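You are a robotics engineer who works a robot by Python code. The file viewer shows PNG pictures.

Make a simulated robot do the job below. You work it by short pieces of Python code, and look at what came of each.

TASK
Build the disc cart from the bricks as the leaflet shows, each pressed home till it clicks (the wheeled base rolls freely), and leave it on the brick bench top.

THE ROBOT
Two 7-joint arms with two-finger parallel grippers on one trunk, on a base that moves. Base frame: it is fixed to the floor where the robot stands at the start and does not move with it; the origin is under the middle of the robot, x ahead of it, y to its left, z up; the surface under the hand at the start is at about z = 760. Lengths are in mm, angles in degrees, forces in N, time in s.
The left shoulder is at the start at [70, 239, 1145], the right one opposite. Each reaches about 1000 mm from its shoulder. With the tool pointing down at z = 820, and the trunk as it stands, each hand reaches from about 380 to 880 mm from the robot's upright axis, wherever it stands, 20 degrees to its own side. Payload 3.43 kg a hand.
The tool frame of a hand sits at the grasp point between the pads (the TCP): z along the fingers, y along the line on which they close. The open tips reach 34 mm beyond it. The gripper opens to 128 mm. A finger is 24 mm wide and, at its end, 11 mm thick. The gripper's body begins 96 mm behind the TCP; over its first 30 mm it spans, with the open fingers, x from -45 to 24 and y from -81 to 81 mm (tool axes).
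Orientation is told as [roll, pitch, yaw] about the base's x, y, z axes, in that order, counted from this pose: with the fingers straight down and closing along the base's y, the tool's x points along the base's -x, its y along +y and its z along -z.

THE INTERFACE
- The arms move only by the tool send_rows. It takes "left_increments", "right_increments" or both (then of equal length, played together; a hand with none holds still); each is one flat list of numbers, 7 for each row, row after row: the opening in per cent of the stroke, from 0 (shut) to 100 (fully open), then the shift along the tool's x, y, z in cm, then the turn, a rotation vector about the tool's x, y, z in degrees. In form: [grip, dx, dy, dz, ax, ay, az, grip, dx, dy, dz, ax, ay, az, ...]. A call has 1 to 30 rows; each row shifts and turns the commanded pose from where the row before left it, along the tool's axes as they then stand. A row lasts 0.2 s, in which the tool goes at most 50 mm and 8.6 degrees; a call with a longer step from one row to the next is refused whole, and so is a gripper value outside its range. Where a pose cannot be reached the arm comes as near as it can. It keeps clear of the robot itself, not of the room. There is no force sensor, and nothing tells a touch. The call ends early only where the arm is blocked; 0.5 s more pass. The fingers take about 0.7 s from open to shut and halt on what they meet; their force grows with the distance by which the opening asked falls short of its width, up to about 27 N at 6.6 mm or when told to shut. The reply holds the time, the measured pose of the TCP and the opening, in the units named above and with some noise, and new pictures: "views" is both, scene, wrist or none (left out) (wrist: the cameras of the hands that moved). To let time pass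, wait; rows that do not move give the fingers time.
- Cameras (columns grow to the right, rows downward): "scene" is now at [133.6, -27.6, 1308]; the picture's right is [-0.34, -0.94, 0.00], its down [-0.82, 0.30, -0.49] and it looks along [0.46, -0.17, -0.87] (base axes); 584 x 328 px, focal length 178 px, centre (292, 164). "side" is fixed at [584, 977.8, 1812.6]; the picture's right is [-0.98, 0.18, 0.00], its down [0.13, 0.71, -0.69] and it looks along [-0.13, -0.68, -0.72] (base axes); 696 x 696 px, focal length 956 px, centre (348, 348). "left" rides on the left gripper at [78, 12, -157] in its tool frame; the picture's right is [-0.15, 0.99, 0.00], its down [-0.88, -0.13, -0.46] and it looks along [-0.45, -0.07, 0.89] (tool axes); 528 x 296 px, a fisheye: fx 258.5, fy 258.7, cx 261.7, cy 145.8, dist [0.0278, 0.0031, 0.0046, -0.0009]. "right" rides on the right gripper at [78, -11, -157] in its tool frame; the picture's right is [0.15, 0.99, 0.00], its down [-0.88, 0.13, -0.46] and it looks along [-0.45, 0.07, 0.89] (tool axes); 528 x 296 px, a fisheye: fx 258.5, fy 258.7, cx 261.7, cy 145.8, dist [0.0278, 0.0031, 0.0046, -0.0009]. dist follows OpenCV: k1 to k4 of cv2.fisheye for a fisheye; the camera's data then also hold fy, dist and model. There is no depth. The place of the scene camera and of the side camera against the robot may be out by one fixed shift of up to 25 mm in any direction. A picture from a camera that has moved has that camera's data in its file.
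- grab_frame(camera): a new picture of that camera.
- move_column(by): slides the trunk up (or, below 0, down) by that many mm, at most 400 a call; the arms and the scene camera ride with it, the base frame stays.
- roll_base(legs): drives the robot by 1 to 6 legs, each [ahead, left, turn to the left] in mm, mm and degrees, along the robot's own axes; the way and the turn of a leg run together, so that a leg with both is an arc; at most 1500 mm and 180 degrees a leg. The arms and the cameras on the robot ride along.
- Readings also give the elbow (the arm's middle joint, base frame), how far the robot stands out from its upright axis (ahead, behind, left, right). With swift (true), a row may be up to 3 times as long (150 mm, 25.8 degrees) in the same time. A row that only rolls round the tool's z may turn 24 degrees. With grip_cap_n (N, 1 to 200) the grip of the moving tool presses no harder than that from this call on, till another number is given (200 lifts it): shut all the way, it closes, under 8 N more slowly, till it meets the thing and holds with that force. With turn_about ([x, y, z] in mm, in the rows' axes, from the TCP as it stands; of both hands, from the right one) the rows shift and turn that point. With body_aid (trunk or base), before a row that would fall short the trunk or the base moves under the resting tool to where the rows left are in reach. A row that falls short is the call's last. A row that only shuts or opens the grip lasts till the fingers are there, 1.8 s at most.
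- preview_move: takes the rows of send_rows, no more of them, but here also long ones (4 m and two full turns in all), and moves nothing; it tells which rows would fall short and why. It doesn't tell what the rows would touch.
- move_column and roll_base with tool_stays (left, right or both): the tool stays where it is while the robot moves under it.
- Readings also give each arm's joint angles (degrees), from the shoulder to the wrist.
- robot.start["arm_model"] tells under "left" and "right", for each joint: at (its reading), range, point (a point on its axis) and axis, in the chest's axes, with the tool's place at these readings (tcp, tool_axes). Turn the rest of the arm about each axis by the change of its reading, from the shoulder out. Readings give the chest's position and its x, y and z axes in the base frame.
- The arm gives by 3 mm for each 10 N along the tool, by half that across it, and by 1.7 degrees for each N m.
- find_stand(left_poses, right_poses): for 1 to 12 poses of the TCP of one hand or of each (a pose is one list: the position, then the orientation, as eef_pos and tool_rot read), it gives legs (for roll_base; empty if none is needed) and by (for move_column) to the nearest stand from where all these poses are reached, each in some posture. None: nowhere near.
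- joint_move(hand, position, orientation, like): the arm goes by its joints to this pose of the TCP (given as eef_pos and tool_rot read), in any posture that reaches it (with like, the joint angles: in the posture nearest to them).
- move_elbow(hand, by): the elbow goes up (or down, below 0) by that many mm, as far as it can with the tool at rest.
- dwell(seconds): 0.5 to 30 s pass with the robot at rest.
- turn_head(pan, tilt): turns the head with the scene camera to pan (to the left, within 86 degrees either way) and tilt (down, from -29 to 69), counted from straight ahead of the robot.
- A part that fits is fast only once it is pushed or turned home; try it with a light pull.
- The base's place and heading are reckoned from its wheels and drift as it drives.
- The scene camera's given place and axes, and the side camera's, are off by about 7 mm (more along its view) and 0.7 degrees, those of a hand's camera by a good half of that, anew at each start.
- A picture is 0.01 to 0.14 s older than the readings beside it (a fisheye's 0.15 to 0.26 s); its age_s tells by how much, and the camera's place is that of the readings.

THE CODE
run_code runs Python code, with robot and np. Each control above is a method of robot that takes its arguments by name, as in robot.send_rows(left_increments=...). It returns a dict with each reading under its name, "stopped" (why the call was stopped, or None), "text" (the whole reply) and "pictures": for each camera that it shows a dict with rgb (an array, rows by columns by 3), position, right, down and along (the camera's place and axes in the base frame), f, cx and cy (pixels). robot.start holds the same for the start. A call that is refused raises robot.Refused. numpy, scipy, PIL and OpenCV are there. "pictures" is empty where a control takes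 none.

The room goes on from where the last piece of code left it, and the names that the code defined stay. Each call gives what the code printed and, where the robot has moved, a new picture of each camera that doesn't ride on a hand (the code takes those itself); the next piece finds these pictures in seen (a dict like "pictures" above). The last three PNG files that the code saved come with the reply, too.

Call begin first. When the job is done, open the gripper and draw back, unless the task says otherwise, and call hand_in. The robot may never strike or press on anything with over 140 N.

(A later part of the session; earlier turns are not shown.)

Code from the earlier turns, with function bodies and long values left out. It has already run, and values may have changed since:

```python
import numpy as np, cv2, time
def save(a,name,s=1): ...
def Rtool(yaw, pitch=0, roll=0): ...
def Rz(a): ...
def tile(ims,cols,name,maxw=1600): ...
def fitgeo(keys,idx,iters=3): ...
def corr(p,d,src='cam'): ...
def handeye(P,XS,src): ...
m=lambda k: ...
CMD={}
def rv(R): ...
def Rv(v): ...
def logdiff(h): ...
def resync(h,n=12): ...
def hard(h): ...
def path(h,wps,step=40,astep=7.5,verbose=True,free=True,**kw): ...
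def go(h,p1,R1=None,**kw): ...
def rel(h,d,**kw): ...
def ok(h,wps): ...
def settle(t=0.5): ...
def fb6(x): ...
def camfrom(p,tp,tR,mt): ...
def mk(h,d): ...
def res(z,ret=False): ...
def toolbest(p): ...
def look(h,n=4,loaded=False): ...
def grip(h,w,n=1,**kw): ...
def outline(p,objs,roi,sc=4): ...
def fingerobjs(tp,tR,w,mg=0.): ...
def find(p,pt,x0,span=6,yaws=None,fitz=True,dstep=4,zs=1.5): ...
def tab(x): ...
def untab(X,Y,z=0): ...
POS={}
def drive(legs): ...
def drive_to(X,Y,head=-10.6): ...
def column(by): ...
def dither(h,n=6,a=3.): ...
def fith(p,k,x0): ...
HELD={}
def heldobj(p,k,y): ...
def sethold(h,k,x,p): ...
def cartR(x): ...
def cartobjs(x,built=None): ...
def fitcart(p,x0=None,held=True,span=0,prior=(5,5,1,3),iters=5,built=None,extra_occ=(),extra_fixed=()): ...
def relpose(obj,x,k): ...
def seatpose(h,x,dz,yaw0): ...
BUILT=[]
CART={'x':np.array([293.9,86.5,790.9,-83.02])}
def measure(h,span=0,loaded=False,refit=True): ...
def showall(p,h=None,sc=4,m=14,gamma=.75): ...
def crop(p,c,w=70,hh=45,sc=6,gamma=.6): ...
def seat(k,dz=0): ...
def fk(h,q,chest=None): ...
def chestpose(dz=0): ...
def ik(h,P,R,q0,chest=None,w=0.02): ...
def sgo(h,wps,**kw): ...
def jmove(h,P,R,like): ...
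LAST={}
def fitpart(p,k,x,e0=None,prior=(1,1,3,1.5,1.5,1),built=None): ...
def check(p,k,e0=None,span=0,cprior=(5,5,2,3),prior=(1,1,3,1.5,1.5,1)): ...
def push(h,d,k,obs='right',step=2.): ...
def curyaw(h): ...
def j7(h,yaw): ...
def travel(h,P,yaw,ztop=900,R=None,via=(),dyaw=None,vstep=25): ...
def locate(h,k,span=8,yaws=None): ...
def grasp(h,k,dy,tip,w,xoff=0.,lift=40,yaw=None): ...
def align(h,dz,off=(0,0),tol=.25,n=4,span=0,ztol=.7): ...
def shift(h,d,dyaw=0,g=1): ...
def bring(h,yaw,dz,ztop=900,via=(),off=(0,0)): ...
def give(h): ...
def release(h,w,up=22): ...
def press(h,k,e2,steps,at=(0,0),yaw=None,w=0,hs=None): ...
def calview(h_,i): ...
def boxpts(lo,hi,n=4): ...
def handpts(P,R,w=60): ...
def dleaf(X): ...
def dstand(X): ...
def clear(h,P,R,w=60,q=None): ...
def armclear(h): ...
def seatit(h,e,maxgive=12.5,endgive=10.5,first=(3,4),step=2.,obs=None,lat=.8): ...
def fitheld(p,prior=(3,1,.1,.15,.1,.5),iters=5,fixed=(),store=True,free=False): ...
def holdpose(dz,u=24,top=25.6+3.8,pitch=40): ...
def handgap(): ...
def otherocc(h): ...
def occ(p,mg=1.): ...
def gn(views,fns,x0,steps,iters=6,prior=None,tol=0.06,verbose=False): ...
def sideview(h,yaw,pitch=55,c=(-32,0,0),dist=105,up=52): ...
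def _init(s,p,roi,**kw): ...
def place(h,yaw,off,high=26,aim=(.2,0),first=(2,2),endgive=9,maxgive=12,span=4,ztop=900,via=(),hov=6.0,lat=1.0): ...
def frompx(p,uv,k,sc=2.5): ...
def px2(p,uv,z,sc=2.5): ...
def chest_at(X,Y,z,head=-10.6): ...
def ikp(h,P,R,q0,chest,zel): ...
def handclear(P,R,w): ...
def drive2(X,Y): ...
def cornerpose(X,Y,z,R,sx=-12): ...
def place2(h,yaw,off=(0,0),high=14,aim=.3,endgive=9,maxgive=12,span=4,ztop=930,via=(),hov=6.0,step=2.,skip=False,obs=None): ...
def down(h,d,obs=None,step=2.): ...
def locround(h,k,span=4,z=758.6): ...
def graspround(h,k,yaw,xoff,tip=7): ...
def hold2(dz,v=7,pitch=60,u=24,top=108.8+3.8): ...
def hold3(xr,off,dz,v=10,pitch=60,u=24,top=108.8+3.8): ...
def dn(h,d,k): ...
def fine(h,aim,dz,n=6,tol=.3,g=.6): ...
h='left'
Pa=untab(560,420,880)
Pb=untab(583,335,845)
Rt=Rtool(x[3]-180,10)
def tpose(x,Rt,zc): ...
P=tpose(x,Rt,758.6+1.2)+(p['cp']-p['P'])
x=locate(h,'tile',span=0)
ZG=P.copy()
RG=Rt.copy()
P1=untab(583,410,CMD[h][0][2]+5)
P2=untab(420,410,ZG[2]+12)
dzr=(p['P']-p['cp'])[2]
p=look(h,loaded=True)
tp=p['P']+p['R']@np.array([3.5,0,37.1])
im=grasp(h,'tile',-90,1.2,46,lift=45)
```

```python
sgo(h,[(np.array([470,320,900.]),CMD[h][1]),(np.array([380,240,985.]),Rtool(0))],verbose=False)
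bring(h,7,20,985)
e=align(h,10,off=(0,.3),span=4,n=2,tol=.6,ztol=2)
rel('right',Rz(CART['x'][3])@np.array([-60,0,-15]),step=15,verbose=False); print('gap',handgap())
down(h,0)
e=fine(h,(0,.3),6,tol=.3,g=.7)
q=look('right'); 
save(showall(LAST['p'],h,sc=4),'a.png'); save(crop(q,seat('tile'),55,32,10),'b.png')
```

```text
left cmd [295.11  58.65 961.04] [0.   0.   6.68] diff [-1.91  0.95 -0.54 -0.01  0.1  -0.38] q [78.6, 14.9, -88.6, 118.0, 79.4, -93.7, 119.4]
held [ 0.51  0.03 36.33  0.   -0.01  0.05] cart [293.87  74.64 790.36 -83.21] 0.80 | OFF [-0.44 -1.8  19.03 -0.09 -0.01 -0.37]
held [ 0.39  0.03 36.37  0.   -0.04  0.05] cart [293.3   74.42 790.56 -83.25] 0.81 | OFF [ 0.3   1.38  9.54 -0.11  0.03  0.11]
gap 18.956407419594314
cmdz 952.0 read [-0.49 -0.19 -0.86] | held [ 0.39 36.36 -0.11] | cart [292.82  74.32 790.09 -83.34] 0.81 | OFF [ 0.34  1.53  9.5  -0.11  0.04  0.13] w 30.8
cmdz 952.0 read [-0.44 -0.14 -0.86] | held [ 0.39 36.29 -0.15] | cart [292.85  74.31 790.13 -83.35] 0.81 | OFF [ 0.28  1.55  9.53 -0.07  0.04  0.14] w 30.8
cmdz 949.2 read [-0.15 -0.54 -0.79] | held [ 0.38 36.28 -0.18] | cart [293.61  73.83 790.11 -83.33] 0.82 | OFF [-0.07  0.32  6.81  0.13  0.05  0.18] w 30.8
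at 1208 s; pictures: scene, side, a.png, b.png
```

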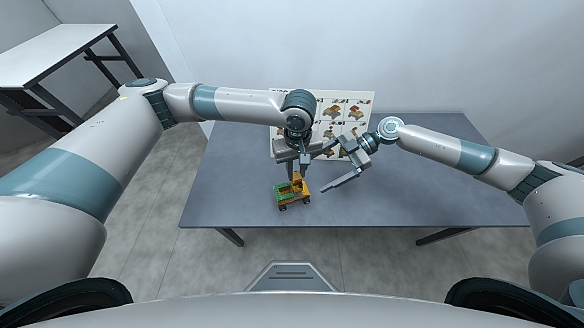

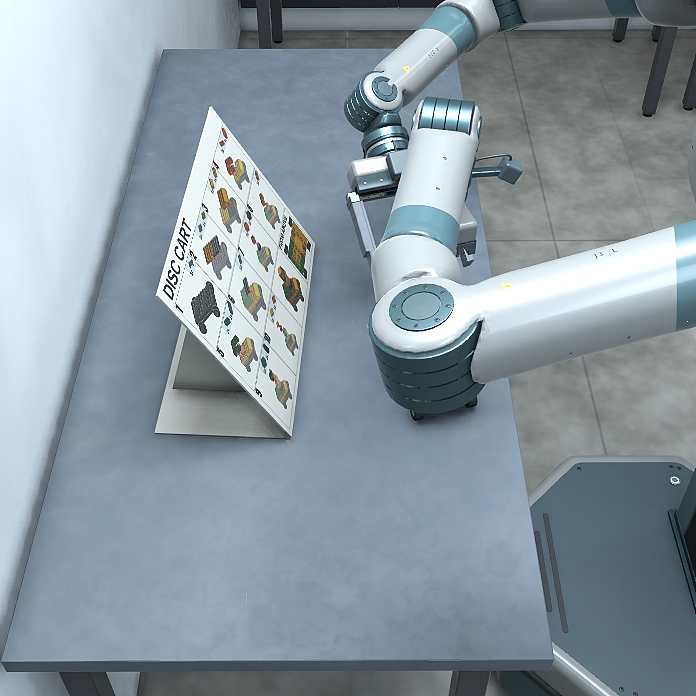

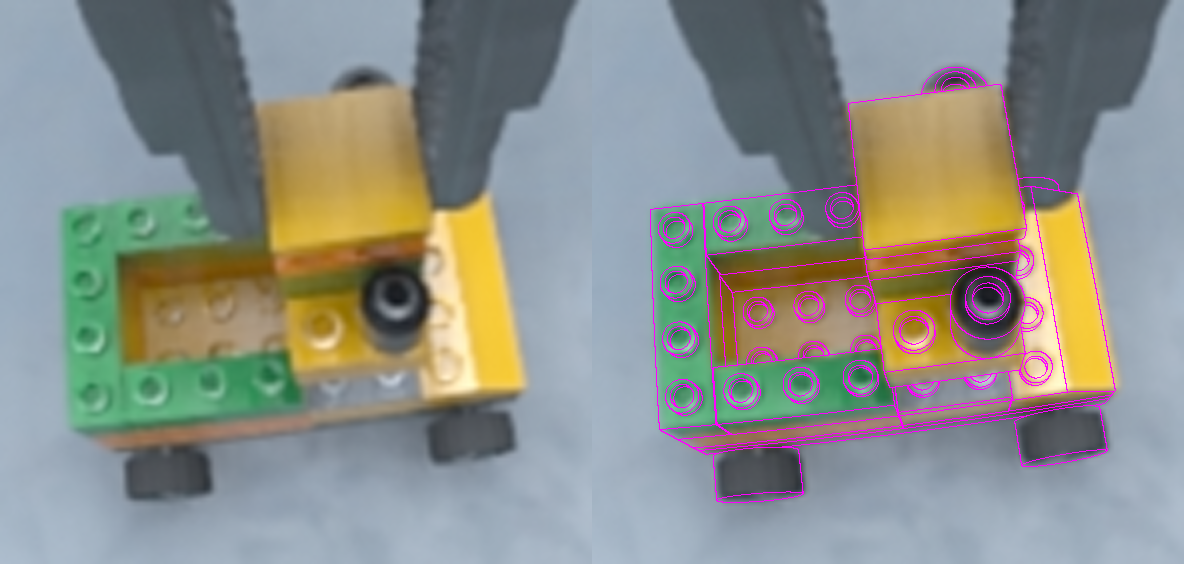

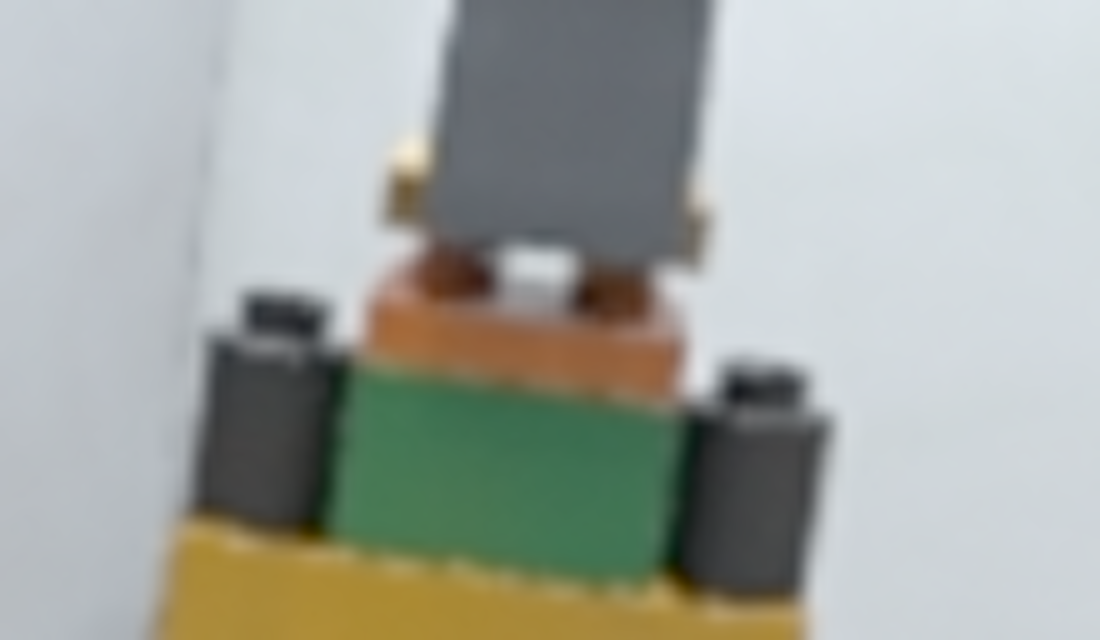

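```python
down(h,0); ims=[]; z0=CMD[h][0][2]; e0=LAST['e'].copy(); y0=HELD[h]['y'][2]
for i,d in enumerate([2.5,1.5,1.5,2,2,2,2,2]):
    ims.append(dn(h,d,'tile')); e=LAST['e']; slip=y0-HELD[h]['y'][2]; g=(z0-CMD[h][0][2])-(e0[2]-e[2])-slip; print('   give %.1f slip %.1f'%(g,slip))
    if g>7 or np.abs(e[:2]).max()>.85 or slip>1.2: break
tile(ims,3,'a.png',1800)
```

```text
cmdz 949.2 read [-0.15 -0.59 -0.79] | held [ 0.42 36.32 -0.12] | cart [293.6   73.78 790.11 -83.33] 0.82 | OFF [-0.06  0.3   6.77  0.07  0.05  0.18] w 30.8
cmdz 946.7 read [-0.45  0.16 -0.94] | held [ 0.43 36.34 -0.09] | cart [293.11  74.45 790.08 -83.32] 0.81 | OFF [-0.12  0.44  4.13 -0.05  0.04  0.11] w 30.8
   give -0.1 slip -0.0
cmdz 945.2 read [-0.55  0.26  0.16] | held [ 0.4 36.4 -0.1] | cart [293.19  74.45 789.91 -83.27] 0.81 | OFF [-0.22  0.27  3.85 -0.05  0.03  0.01] w 30.8
   give 1.2 slip -0.1
cmdz 943.7 read [-0.9  -0.49  1.61] | held [ 0.43 36.34 -0.09] | cart [292.7   73.63 790.45 -83.29] 0.81 | OFF [-0.26  0.37  3.31 -0.1  -0.01 -0.03] w 30.7
   give 2.1 slip -0.0
cmdz 941.7 read [-0.9  -0.64  3.26] | held [ 0.42 36.41 -0.11] | cart [292.71  73.47 790.45 -83.3 ] 0.81 | OFF [-0.23  0.39  2.9  -0.06 -0.06 -0.03] w 30.7
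   give 3.7 slip -0.1
cmdz 939.7 read [-0.75 -0.04  2.76] | held [ 0.39 36.26 -0.13] | cart [292.85  74.08 790.43 -83.29] 0.79 | OFF [-0.23  0.42  0.56 -0.05 -0.05 -0.1 ] w 30.7
   give 3.2 slip 0.1
cmdz 937.7 read [-0.85 -0.49  3.31] | held [ 0.42 36.3  -0.1 ] | cart [293.02  73.45 789.3  -83.18] 0.79 | OFF [-0.34  0.18  0.2   0.03 -0.2  -0.1 ] w 30.7
   give 4.9 slip 0.0
cmdz 935.7 read [-0.8  -0.49  5.11] | held [ 0.45 36.25 -0.08] | cart [292.82  73.44 789.22 -83.14] 0.79 | OFF [-0.26  0.31  0.13 -0.12 -0.3  -0.15] w 30.7
   give 6.8 slip 0.1
cmdz 933.7 read [-0.75 -0.59  7.06] | held [ 0.45 36.23 -0.09] | cart [292.87  73.32 789.16 -83.14] 0.79 | OFF [-0.27  0.31  0.16 -0.11 -0.32 -0.14] w 30.7
   give 8.8 slip 0.1
at 1221 s; pictures: scene, side, a.png
```

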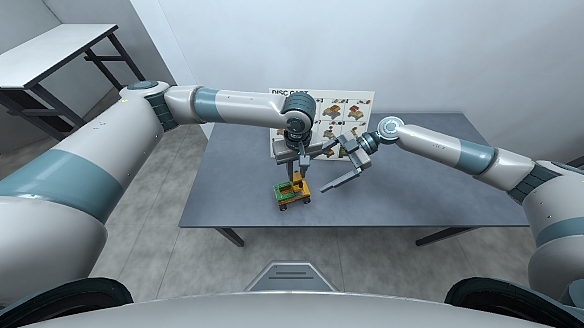

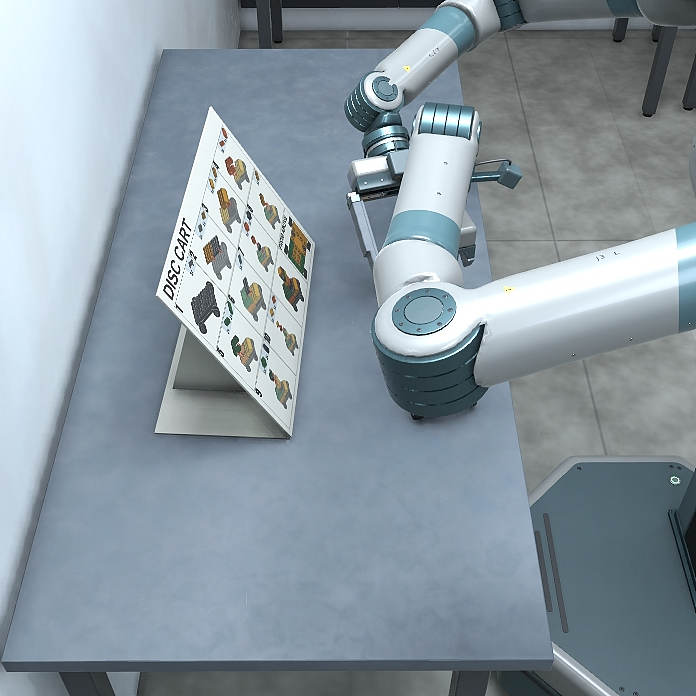

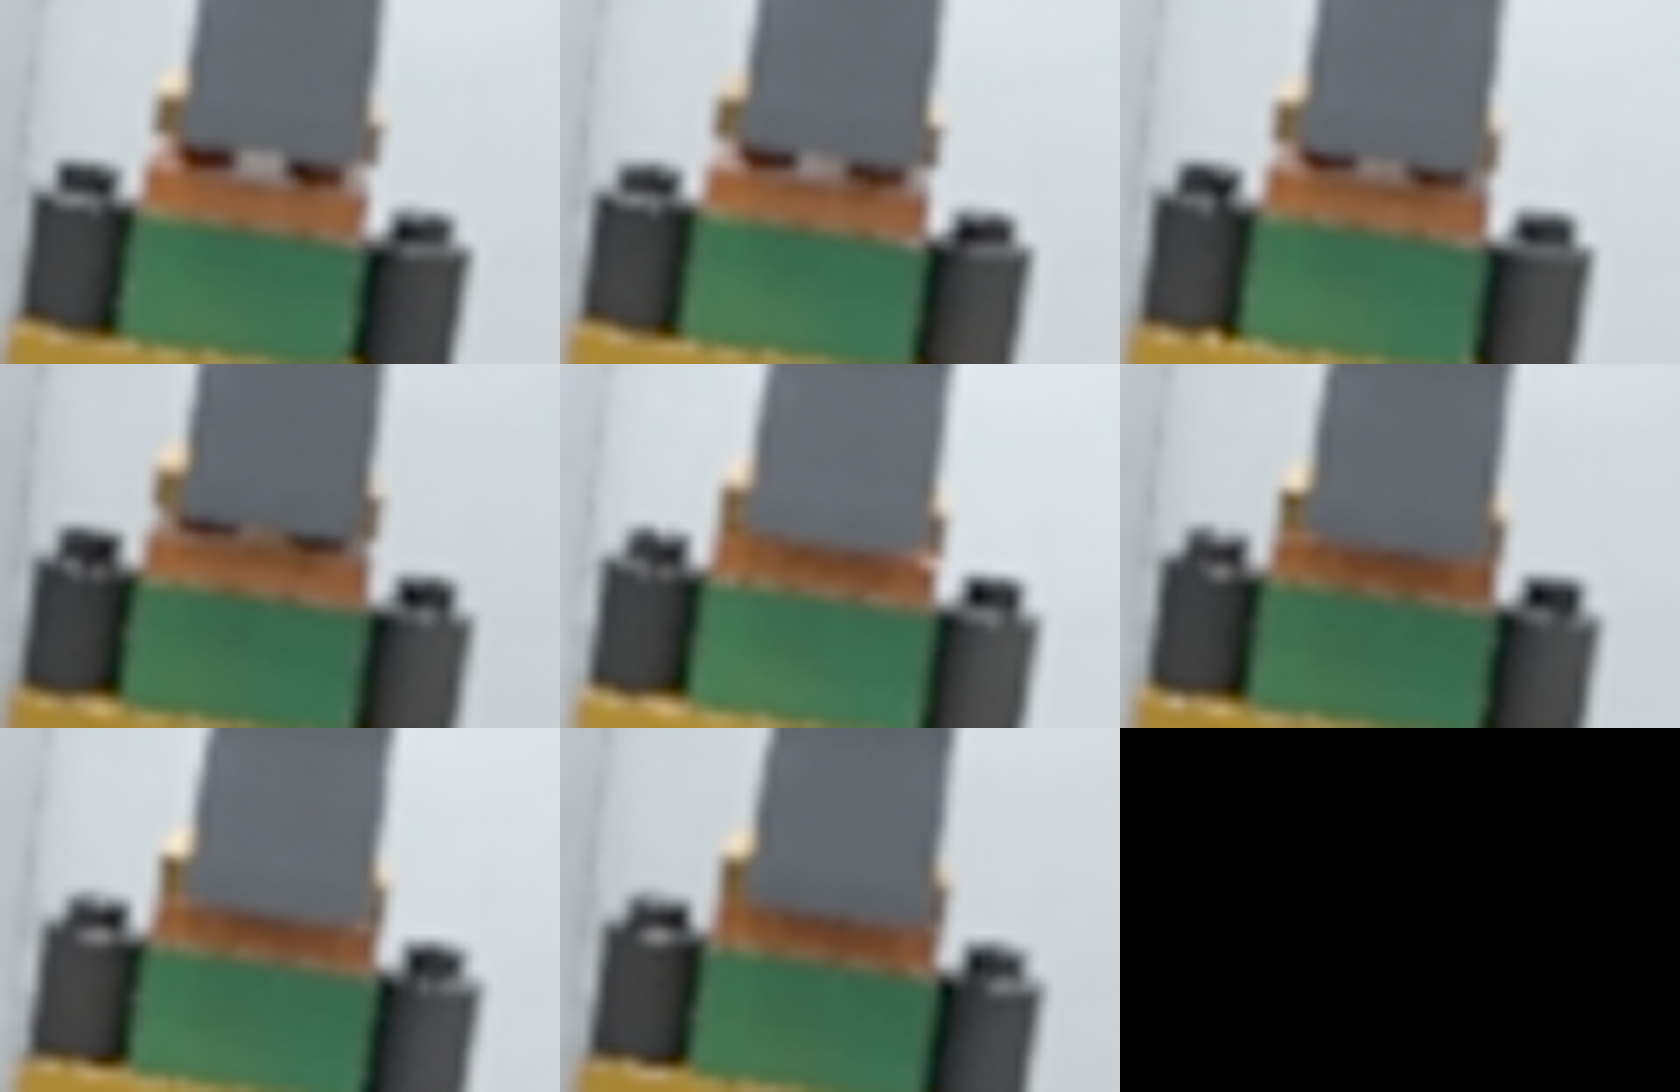

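```python
CART['x']=LAST['x'].copy()
rel(h,[0,0,7.5],step=3,free=False,verbose=False)
grip(h,46,n=2)
rel(h,[0,0,4],step=3,free=False,verbose=False)
rel(h,[0,0,50],step=12,verbose=False)
HELD.pop(h,None); BUILT.append('tile')
grip(h,128,n=2)
sgo(h,[(np.array([340,260,995.]),Rtool(-30))],verbose=True)
q=look('right',8); xr,v=fitcart(q,CART['x'].copy(),span=3); CART['x']=xr; print(xr,v.score)
for k in ('tile','o22p','g22','ra','rb','y24b','o22','k22','gray'): check(q,k)
save(showall(q,None,sc=6),'a.png')
```

```text
left cmd [340. 260. 995.] [  0.   0. -30.] diff [ 0.1  -0.4  -0.2  -0.19 -0.12 -0.2 ] q [83.0, 45.1, -86.7, 131.2, 84.9, -91.9, 66.1]
[292.6   74.42 791.06 -83.17] 0.8967150322520021
check tile cart [292.59  74.3  791.13 -83.17] OFF [-3.42  0.32 -0.17  0.01  1.17  0.08] 0.89 0.97
check o22p cart [292.61  74.33 791.12 -83.17] OFF [-2.95  0.11 -0.96  0.25 -0.71  0.15] 0.90 0.93
check g22 cart [292.59  74.42 791.06 -83.16] OFF [-1.75  0.76  1.85  0.4   6.5  -1.6 ] 0.90 0.90
check ra cart [292.6   74.43 791.05 -83.16] OFF [-0.14 -0.29  0.04 -1.23 -2.72  0.  ] 0.89 0.95
check rb cart [292.56  74.35 791.08 -83.14] OFF [-0.79  0.43  0.08  0.56 -2.31  0.  ] 0.90 0.91
check y24b cart [292.58  74.58 790.96 -83.17] OFF [ 0.4  -0.3   1.29 -0.54  2.78  0.85] 0.91 0.84
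check o22 cart [292.6   74.43 791.06 -83.16] OFF [ 0.13 -0.45  1.49 -0.25  3.49  1.78] 0.90 0.90
check k22 cart [292.59  74.43 791.05 -83.16] OFF [-1.46  0.54 -0.01  0.48  1.68 -1.67] 0.90 0.93
check gray cart [292.59  74.44 791.06 -83.16] OFF [-0.94  0.   -0.8   0.04  1.18 -0.35] 0.90 0.85
at 1230 s; pictures: scene, side, a.png
```

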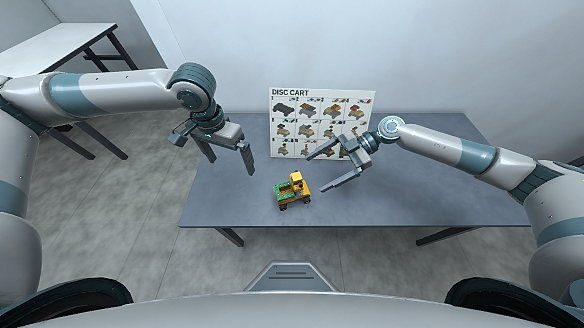

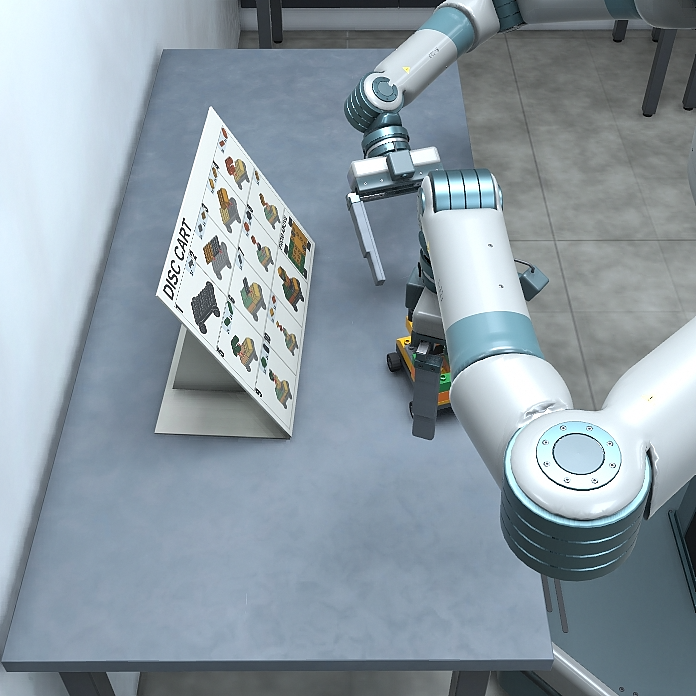

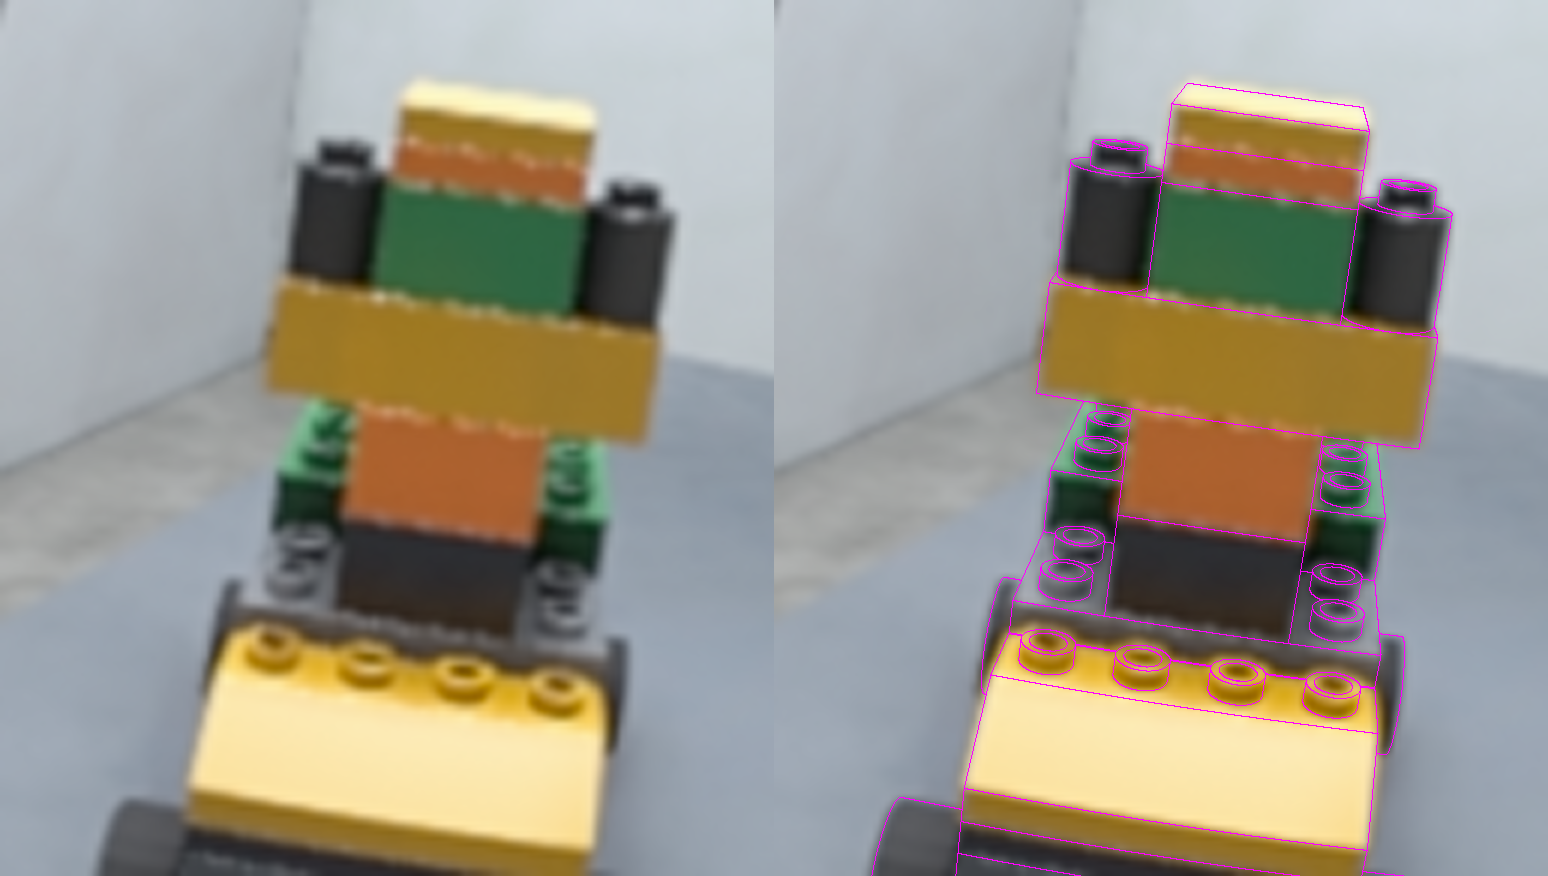

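```python
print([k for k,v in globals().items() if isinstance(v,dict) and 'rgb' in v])
PL_,RL_=sideview('left',-108,55,c=(-32,0,40),dist=125,up=45); print(PL_); clear('left',PL_,RL_,128)
PR_,RR_=sideview('right',68,60,c=(16,0,45),dist=120,up=45); print(PR_); clear('right',PR_,RR_,128)
sgo('right',[(CMD['right'][0]+Rz(CART['x'][3])@np.array([50,0,0]),CMD['right'][1]),(PR_,RR_)],verbose=True)
sgo('left',[(np.array([340,270,990.]),Rtool(-90,25)),(PL_,RL_)],verbose=True)
p=look('left',8); q=look('right',8)
xl,v=fitcart(p,CART['x'].copy(),span=3); CART['x']=xl; print(xl,v.score); save(showall(p,None,sc=6),'a.png')
xr,v=fitcart(q,CART['x'].copy(),span=3); CART['x']=xr; print(xr,v.score); save(showall(q,None,sc=6),'b.png')
```

```text
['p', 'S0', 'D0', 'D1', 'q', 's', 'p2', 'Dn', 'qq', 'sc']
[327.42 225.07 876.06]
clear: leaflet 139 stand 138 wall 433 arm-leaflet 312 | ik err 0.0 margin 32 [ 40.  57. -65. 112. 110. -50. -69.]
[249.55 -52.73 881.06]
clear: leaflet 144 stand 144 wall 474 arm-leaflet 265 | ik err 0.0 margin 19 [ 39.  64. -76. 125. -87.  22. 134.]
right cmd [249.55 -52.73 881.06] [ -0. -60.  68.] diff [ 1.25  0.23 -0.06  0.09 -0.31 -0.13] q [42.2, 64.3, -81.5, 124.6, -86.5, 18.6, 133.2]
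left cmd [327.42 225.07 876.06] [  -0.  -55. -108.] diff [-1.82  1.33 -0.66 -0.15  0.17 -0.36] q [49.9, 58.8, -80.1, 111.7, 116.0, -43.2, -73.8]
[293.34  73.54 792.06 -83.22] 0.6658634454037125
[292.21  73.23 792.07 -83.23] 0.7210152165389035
at 1236 s; pictures: scene, side, a.png, b.png
```

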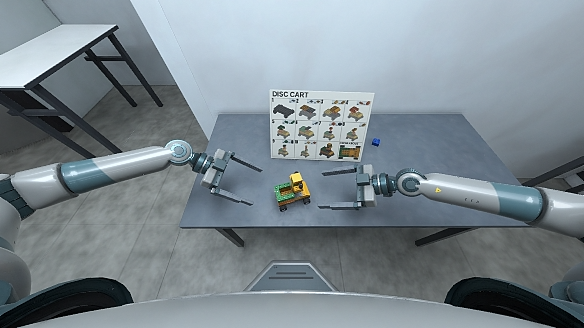

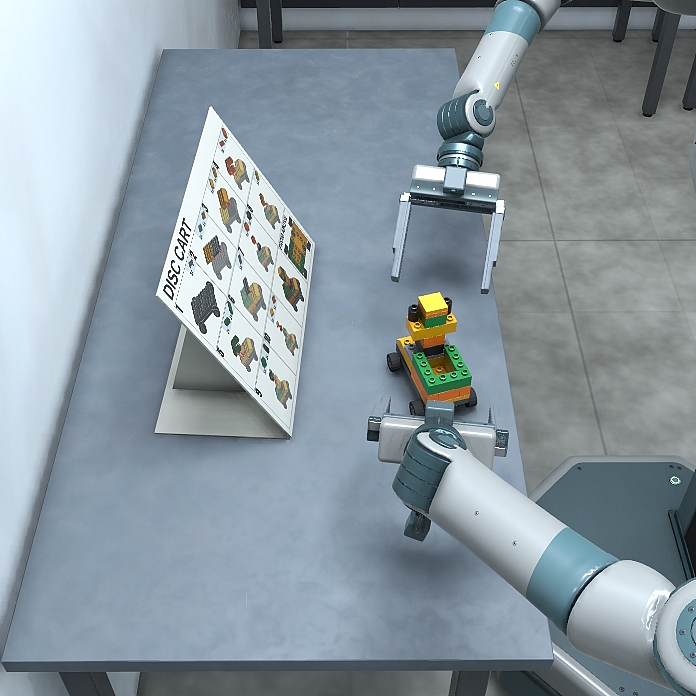

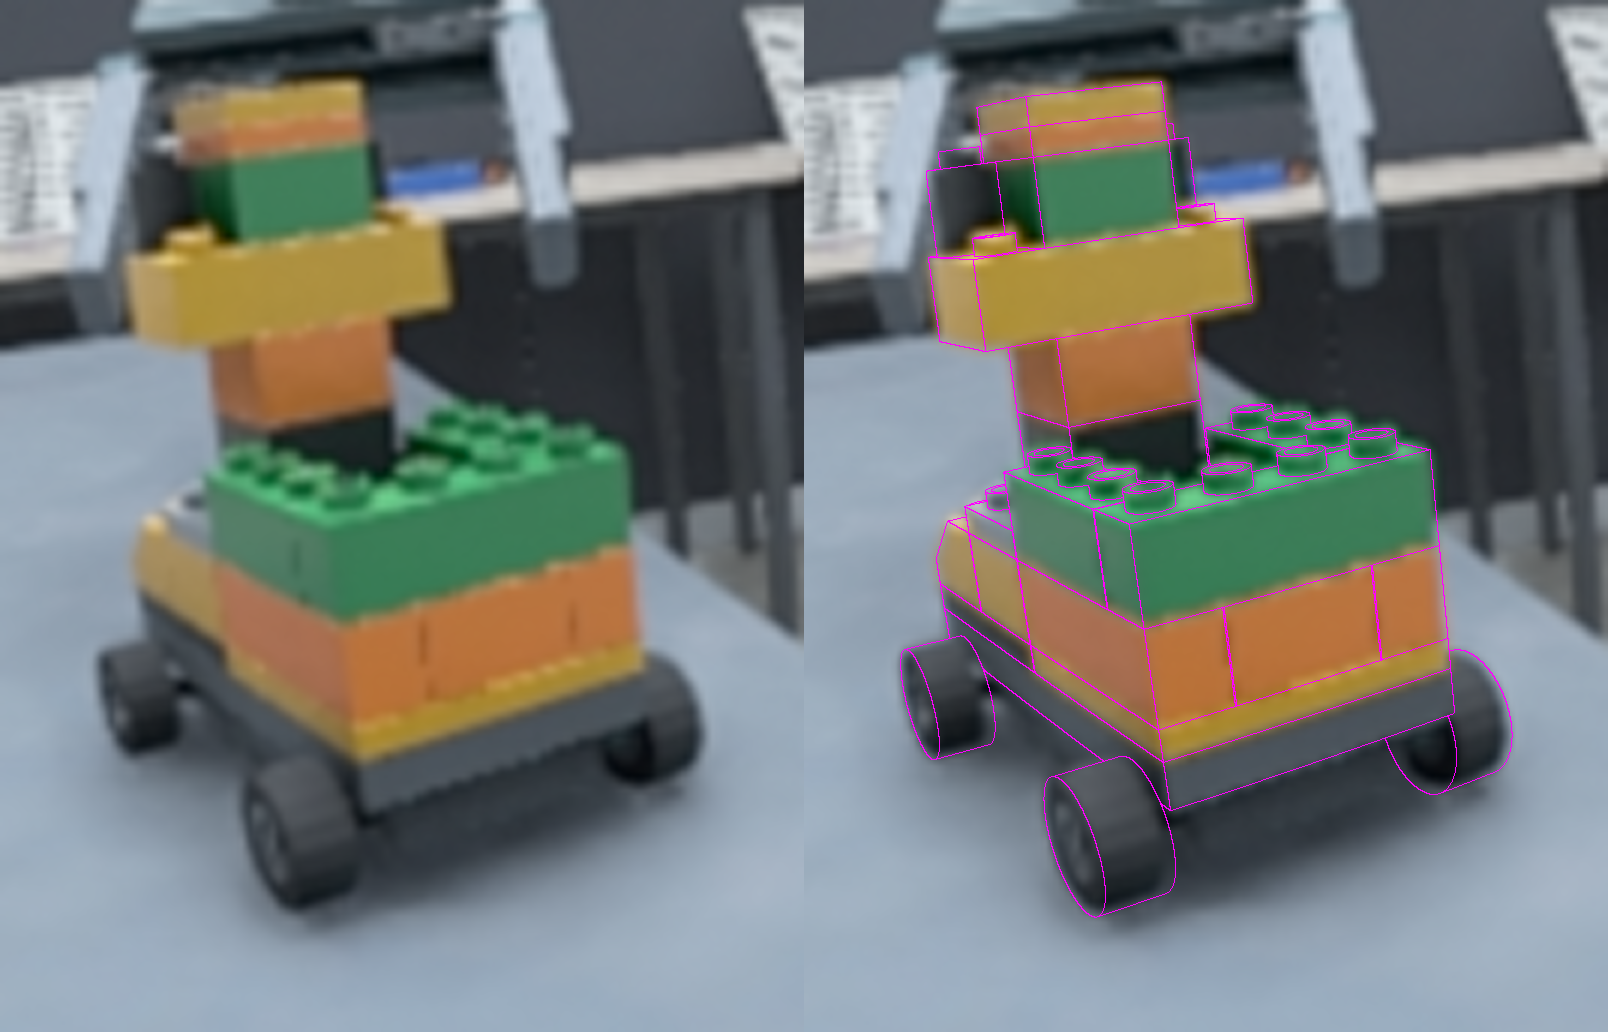

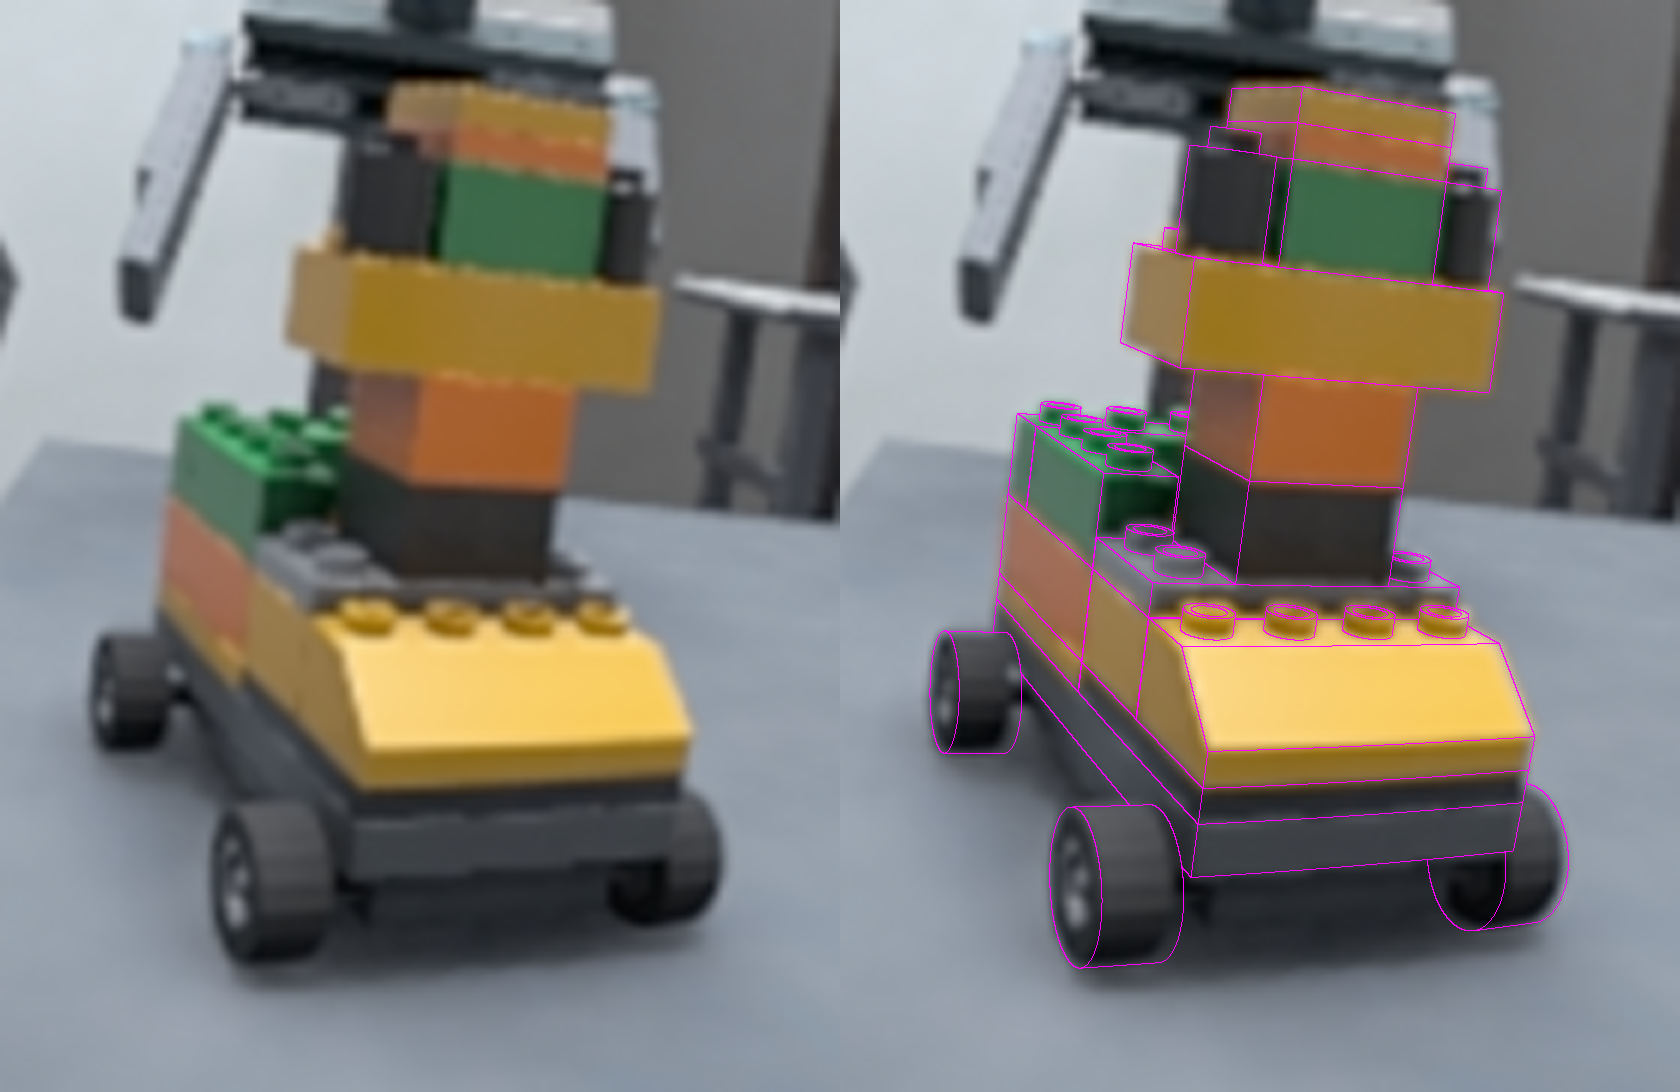

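```python
Rr=Rtool(-10,15)
V1=untab(410,-85,900); V2=untab(440,-85,1000); V3=untab(440,110,1010)
for V in (V1,V2,V3): print(V,end=' '); clear('right',V,Rr,128)
print(ok('right',[(np.array([270,-130,960.]),Rtool(60,45)),(untab(330,-100,980),Rtool(10,20)),(V1,Rr),(V2,Rr),(V3,Rr)]))
print(ok('left',[(CMD['left'][0]+[15,60,60],CMD['left'][1]),(untab(300,430,1000),Rtool(-60,15))]))
```

```text
[ 387.37 -158.97  900.  ] clear: leaflet 63 stand 63 wall 384 arm-leaflet 119 | ik err 164.9 margin 0 [ 103.   38. -147.   93.  -33.   22.  172.]
[ 416.86 -164.49 1000.  ] clear: leaflet 88 stand 88 wall 354 arm-leaflet 153 | ik err 168.2 margin 0 [ 114.   36. -147.   90.  -32.   35.  172.]
[ 452.73   27.18 1010.  ] clear: leaflet 104 stand 104 wall 354 arm-leaflet 265 | ik err 0.0 margin 4 [ 123.    1. -143.  104.  102.  -36.   87.]
True
True
at 1236 s; pictures: scene, side
```

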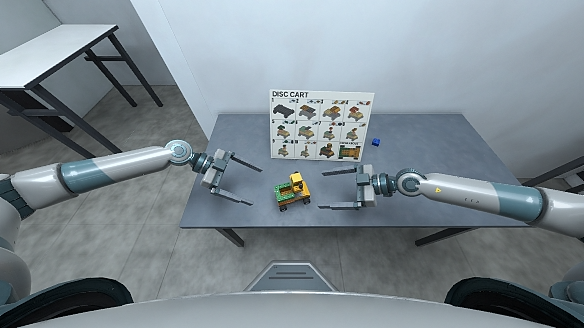

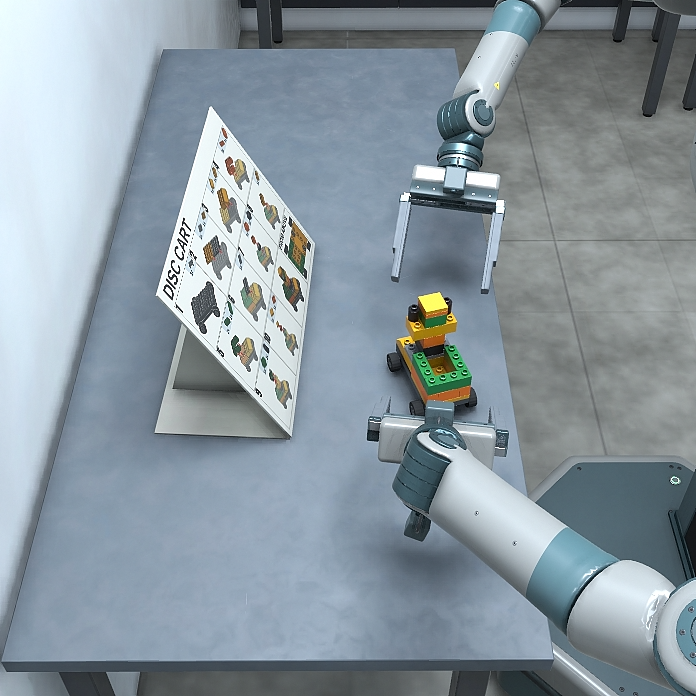

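```python
sgo('right',[(CMD['right'][0]+[0,-40,30],CMD['right'][1]),(untab(290,-260,980),Rtool(90,45))],verbose=True)
grip('right',128,n=2)
Rl=Rtool(-10,15); V3=untab(440,120,1005); Rl2=Rtool(-25,15); V4=untab(430,-10,1000)
clear('left',V3,Rl,128); clear('left',V4,Rl2,128)
sgo('left',[(CMD['left'][0]+[15,50,50],CMD['left'][1]),(untab(330,360,1005),Rtool(-55,20)),(untab(400,260,1010),Rtool(-20,15)),(V3,Rl)],verbose=True); armclear('left')
pa=look('left',8)
r=sgo('left',[(V4,Rl2)],verbose=True); armclear('left')
pb=look('left',8)
save(np.rot90(pa['rgb'],2),'a.png',3); save(np.rot90(pb['rgb'],2),'b.png',3)
```

```text
right cmd [ 237.22 -308.91  980.  ] [  0. -45.  90.] diff [-0.42 -0.09 -0.6   0.1  -0.07 -0.17] q [51.7, 78.8, -64.1, 102.5, -53.5, 74.0, 91.4]
clear: leaflet 102 stand 102 wall 354 arm-leaflet 263 | ik err 0.0 margin 30 [ 89.  15. -94. 101.  73. -85.  88.]
clear: leaflet 94 stand 94 wall 345 arm-leaflet 260 | ik err 0.0 margin 23 [ 87.   0. -93.  89.  73. -82.  75.]
left cmd [ 454.57   37.01 1005.  ] [  0. -15. -10.] diff [-0.47 -1.41  0.9  -0.24 -0.26 -0.15] q [81.7, 15.5, -84.2, 102.5, 67.6, -94.0, 85.5]
now: hand-leaflet 103 arm-leaflet 269 wall 354 elbow [392.6, 388.5, 1207.7]
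left cmd [ 420.82  -88.93 1000.  ] [  0. -15. -25.] diff [ 0.38 -1.87  0.3  -0.09  0.04  0.07] q [82.1, 0.6, -85.4, 90.0, 67.5, -90.1, 73.8]
now: hand-leaflet 93 arm-leaflet 266 wall 345 elbow [381.4, 276.0, 1211.0]
at 1246 s; pictures: scene, side, a.png, b.png
```

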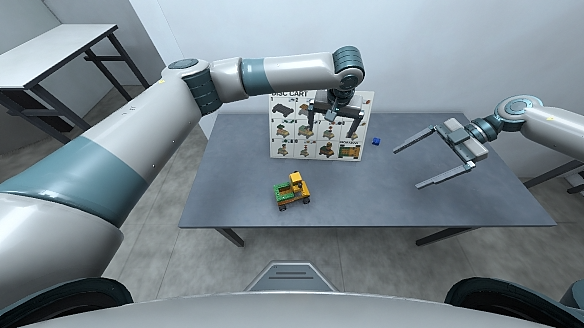

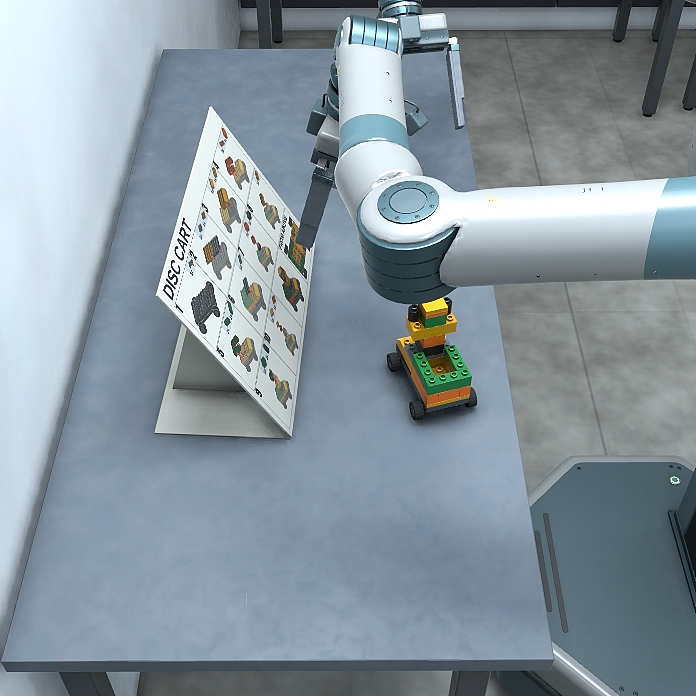

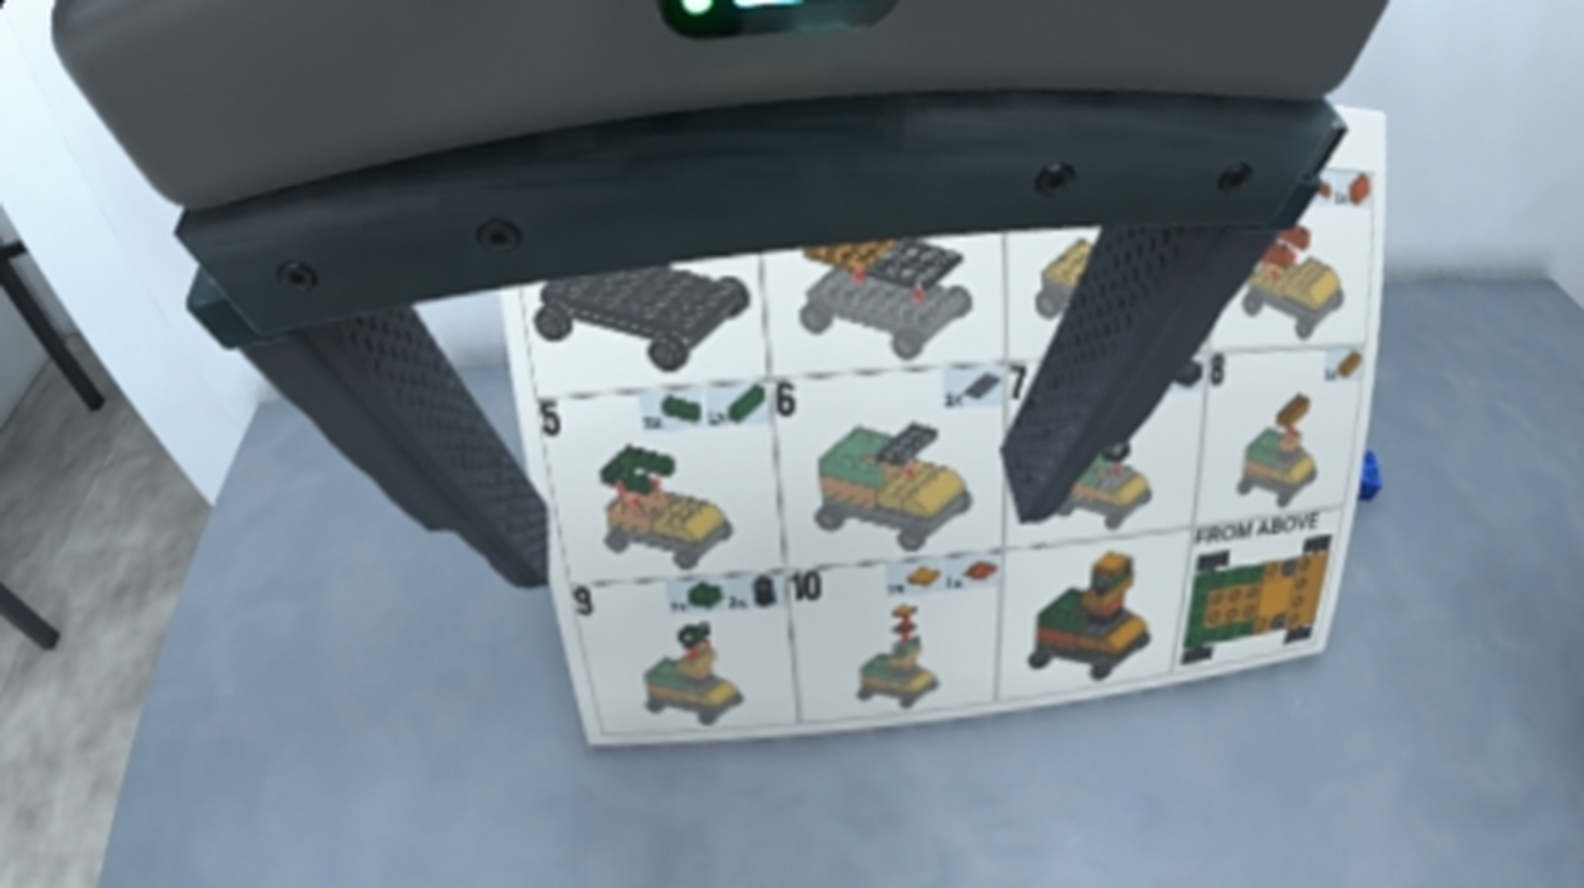

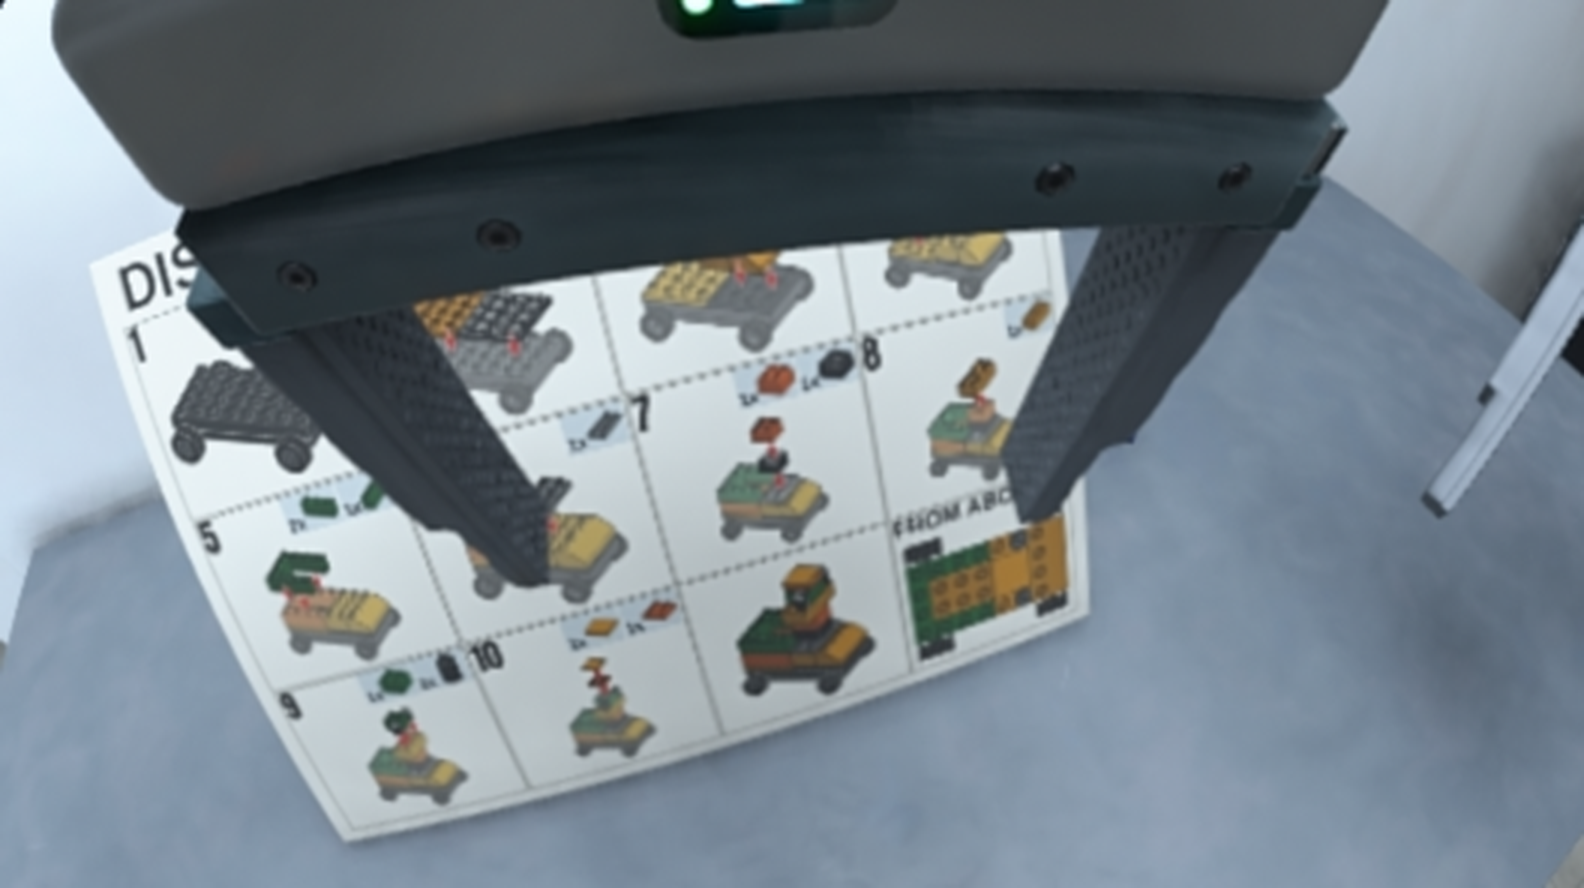

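```python
sgo('left',[(untab(410,60,1030),Rtool(-15,12)),(untab(380,280,1040),Rtool(-20,10)),(untab(330,440,1030),Rtool(-25,10))],verbose=True); armclear('left')
r=robot.dwell(seconds=3); print(r['text'][:900])
s=robot.grab_frame(camera='side')['pictures']['side']
save(s['rgb'][80:520,130:560],'a.png',3)
sc_=robot.grab_frame(camera='scene')['pictures']['scene']; save(sc_['rgb'][70:240,170:480],'b.png',5)
```

```text
left cmd [ 405.31  371.79 1030.  ] [ -0. -10. -25.] diff [ 0.09 -0.69 -1.5  -0.48 -0.33 -0.05] q [77.4, 64.1, -76.4, 129.7, 79.2, -88.2, 49.9]
now: hand-leaflet 272 arm-leaflet 421 wall 447 elbow [249.0, 710.2, 1233.5]
time: 1252.3
left_eef_pos: [404.9, 371.5, 1028.7]
left_tool_rot: [-0.2, -10.4, -25.0]
left_width: 127.5
left_joint angles: [77.4, 64.1, -76.4, 129.8, 79.2, -88.3, 50.1]
left_elbow: [249.0, 710.2, 1233.5]
right_eef_pos: [238.2, -308.9, 980.2]
right_tool_rot: [0.0, -45.2, 90.0]
right_width: 128.0
right_joint angles: [53.4, 78.8, -66.4, 102.3, -53.2, 73.5, 91.0]
right_elbow: [-95.9, -514.0, 1215.2]
trunk travel left (down, up): [-752.0, 188.0]
robot x, y, heading: [-139.8, 161.8, -10.4]
stands out: [553.0, 299.0, 684.0, 726.0]
chest position: [-139.5, 156.2, 1270.9]
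chest axes: [[0.9834, -0.1817, -0.003], [0.1817, 0.9834, 0.0005], [0.0028, -0.001, 1.0]]
head pan, tilt: [-0.1, 54.9]
at 1252 s; pictures: scene, side, a.png, b.png
```

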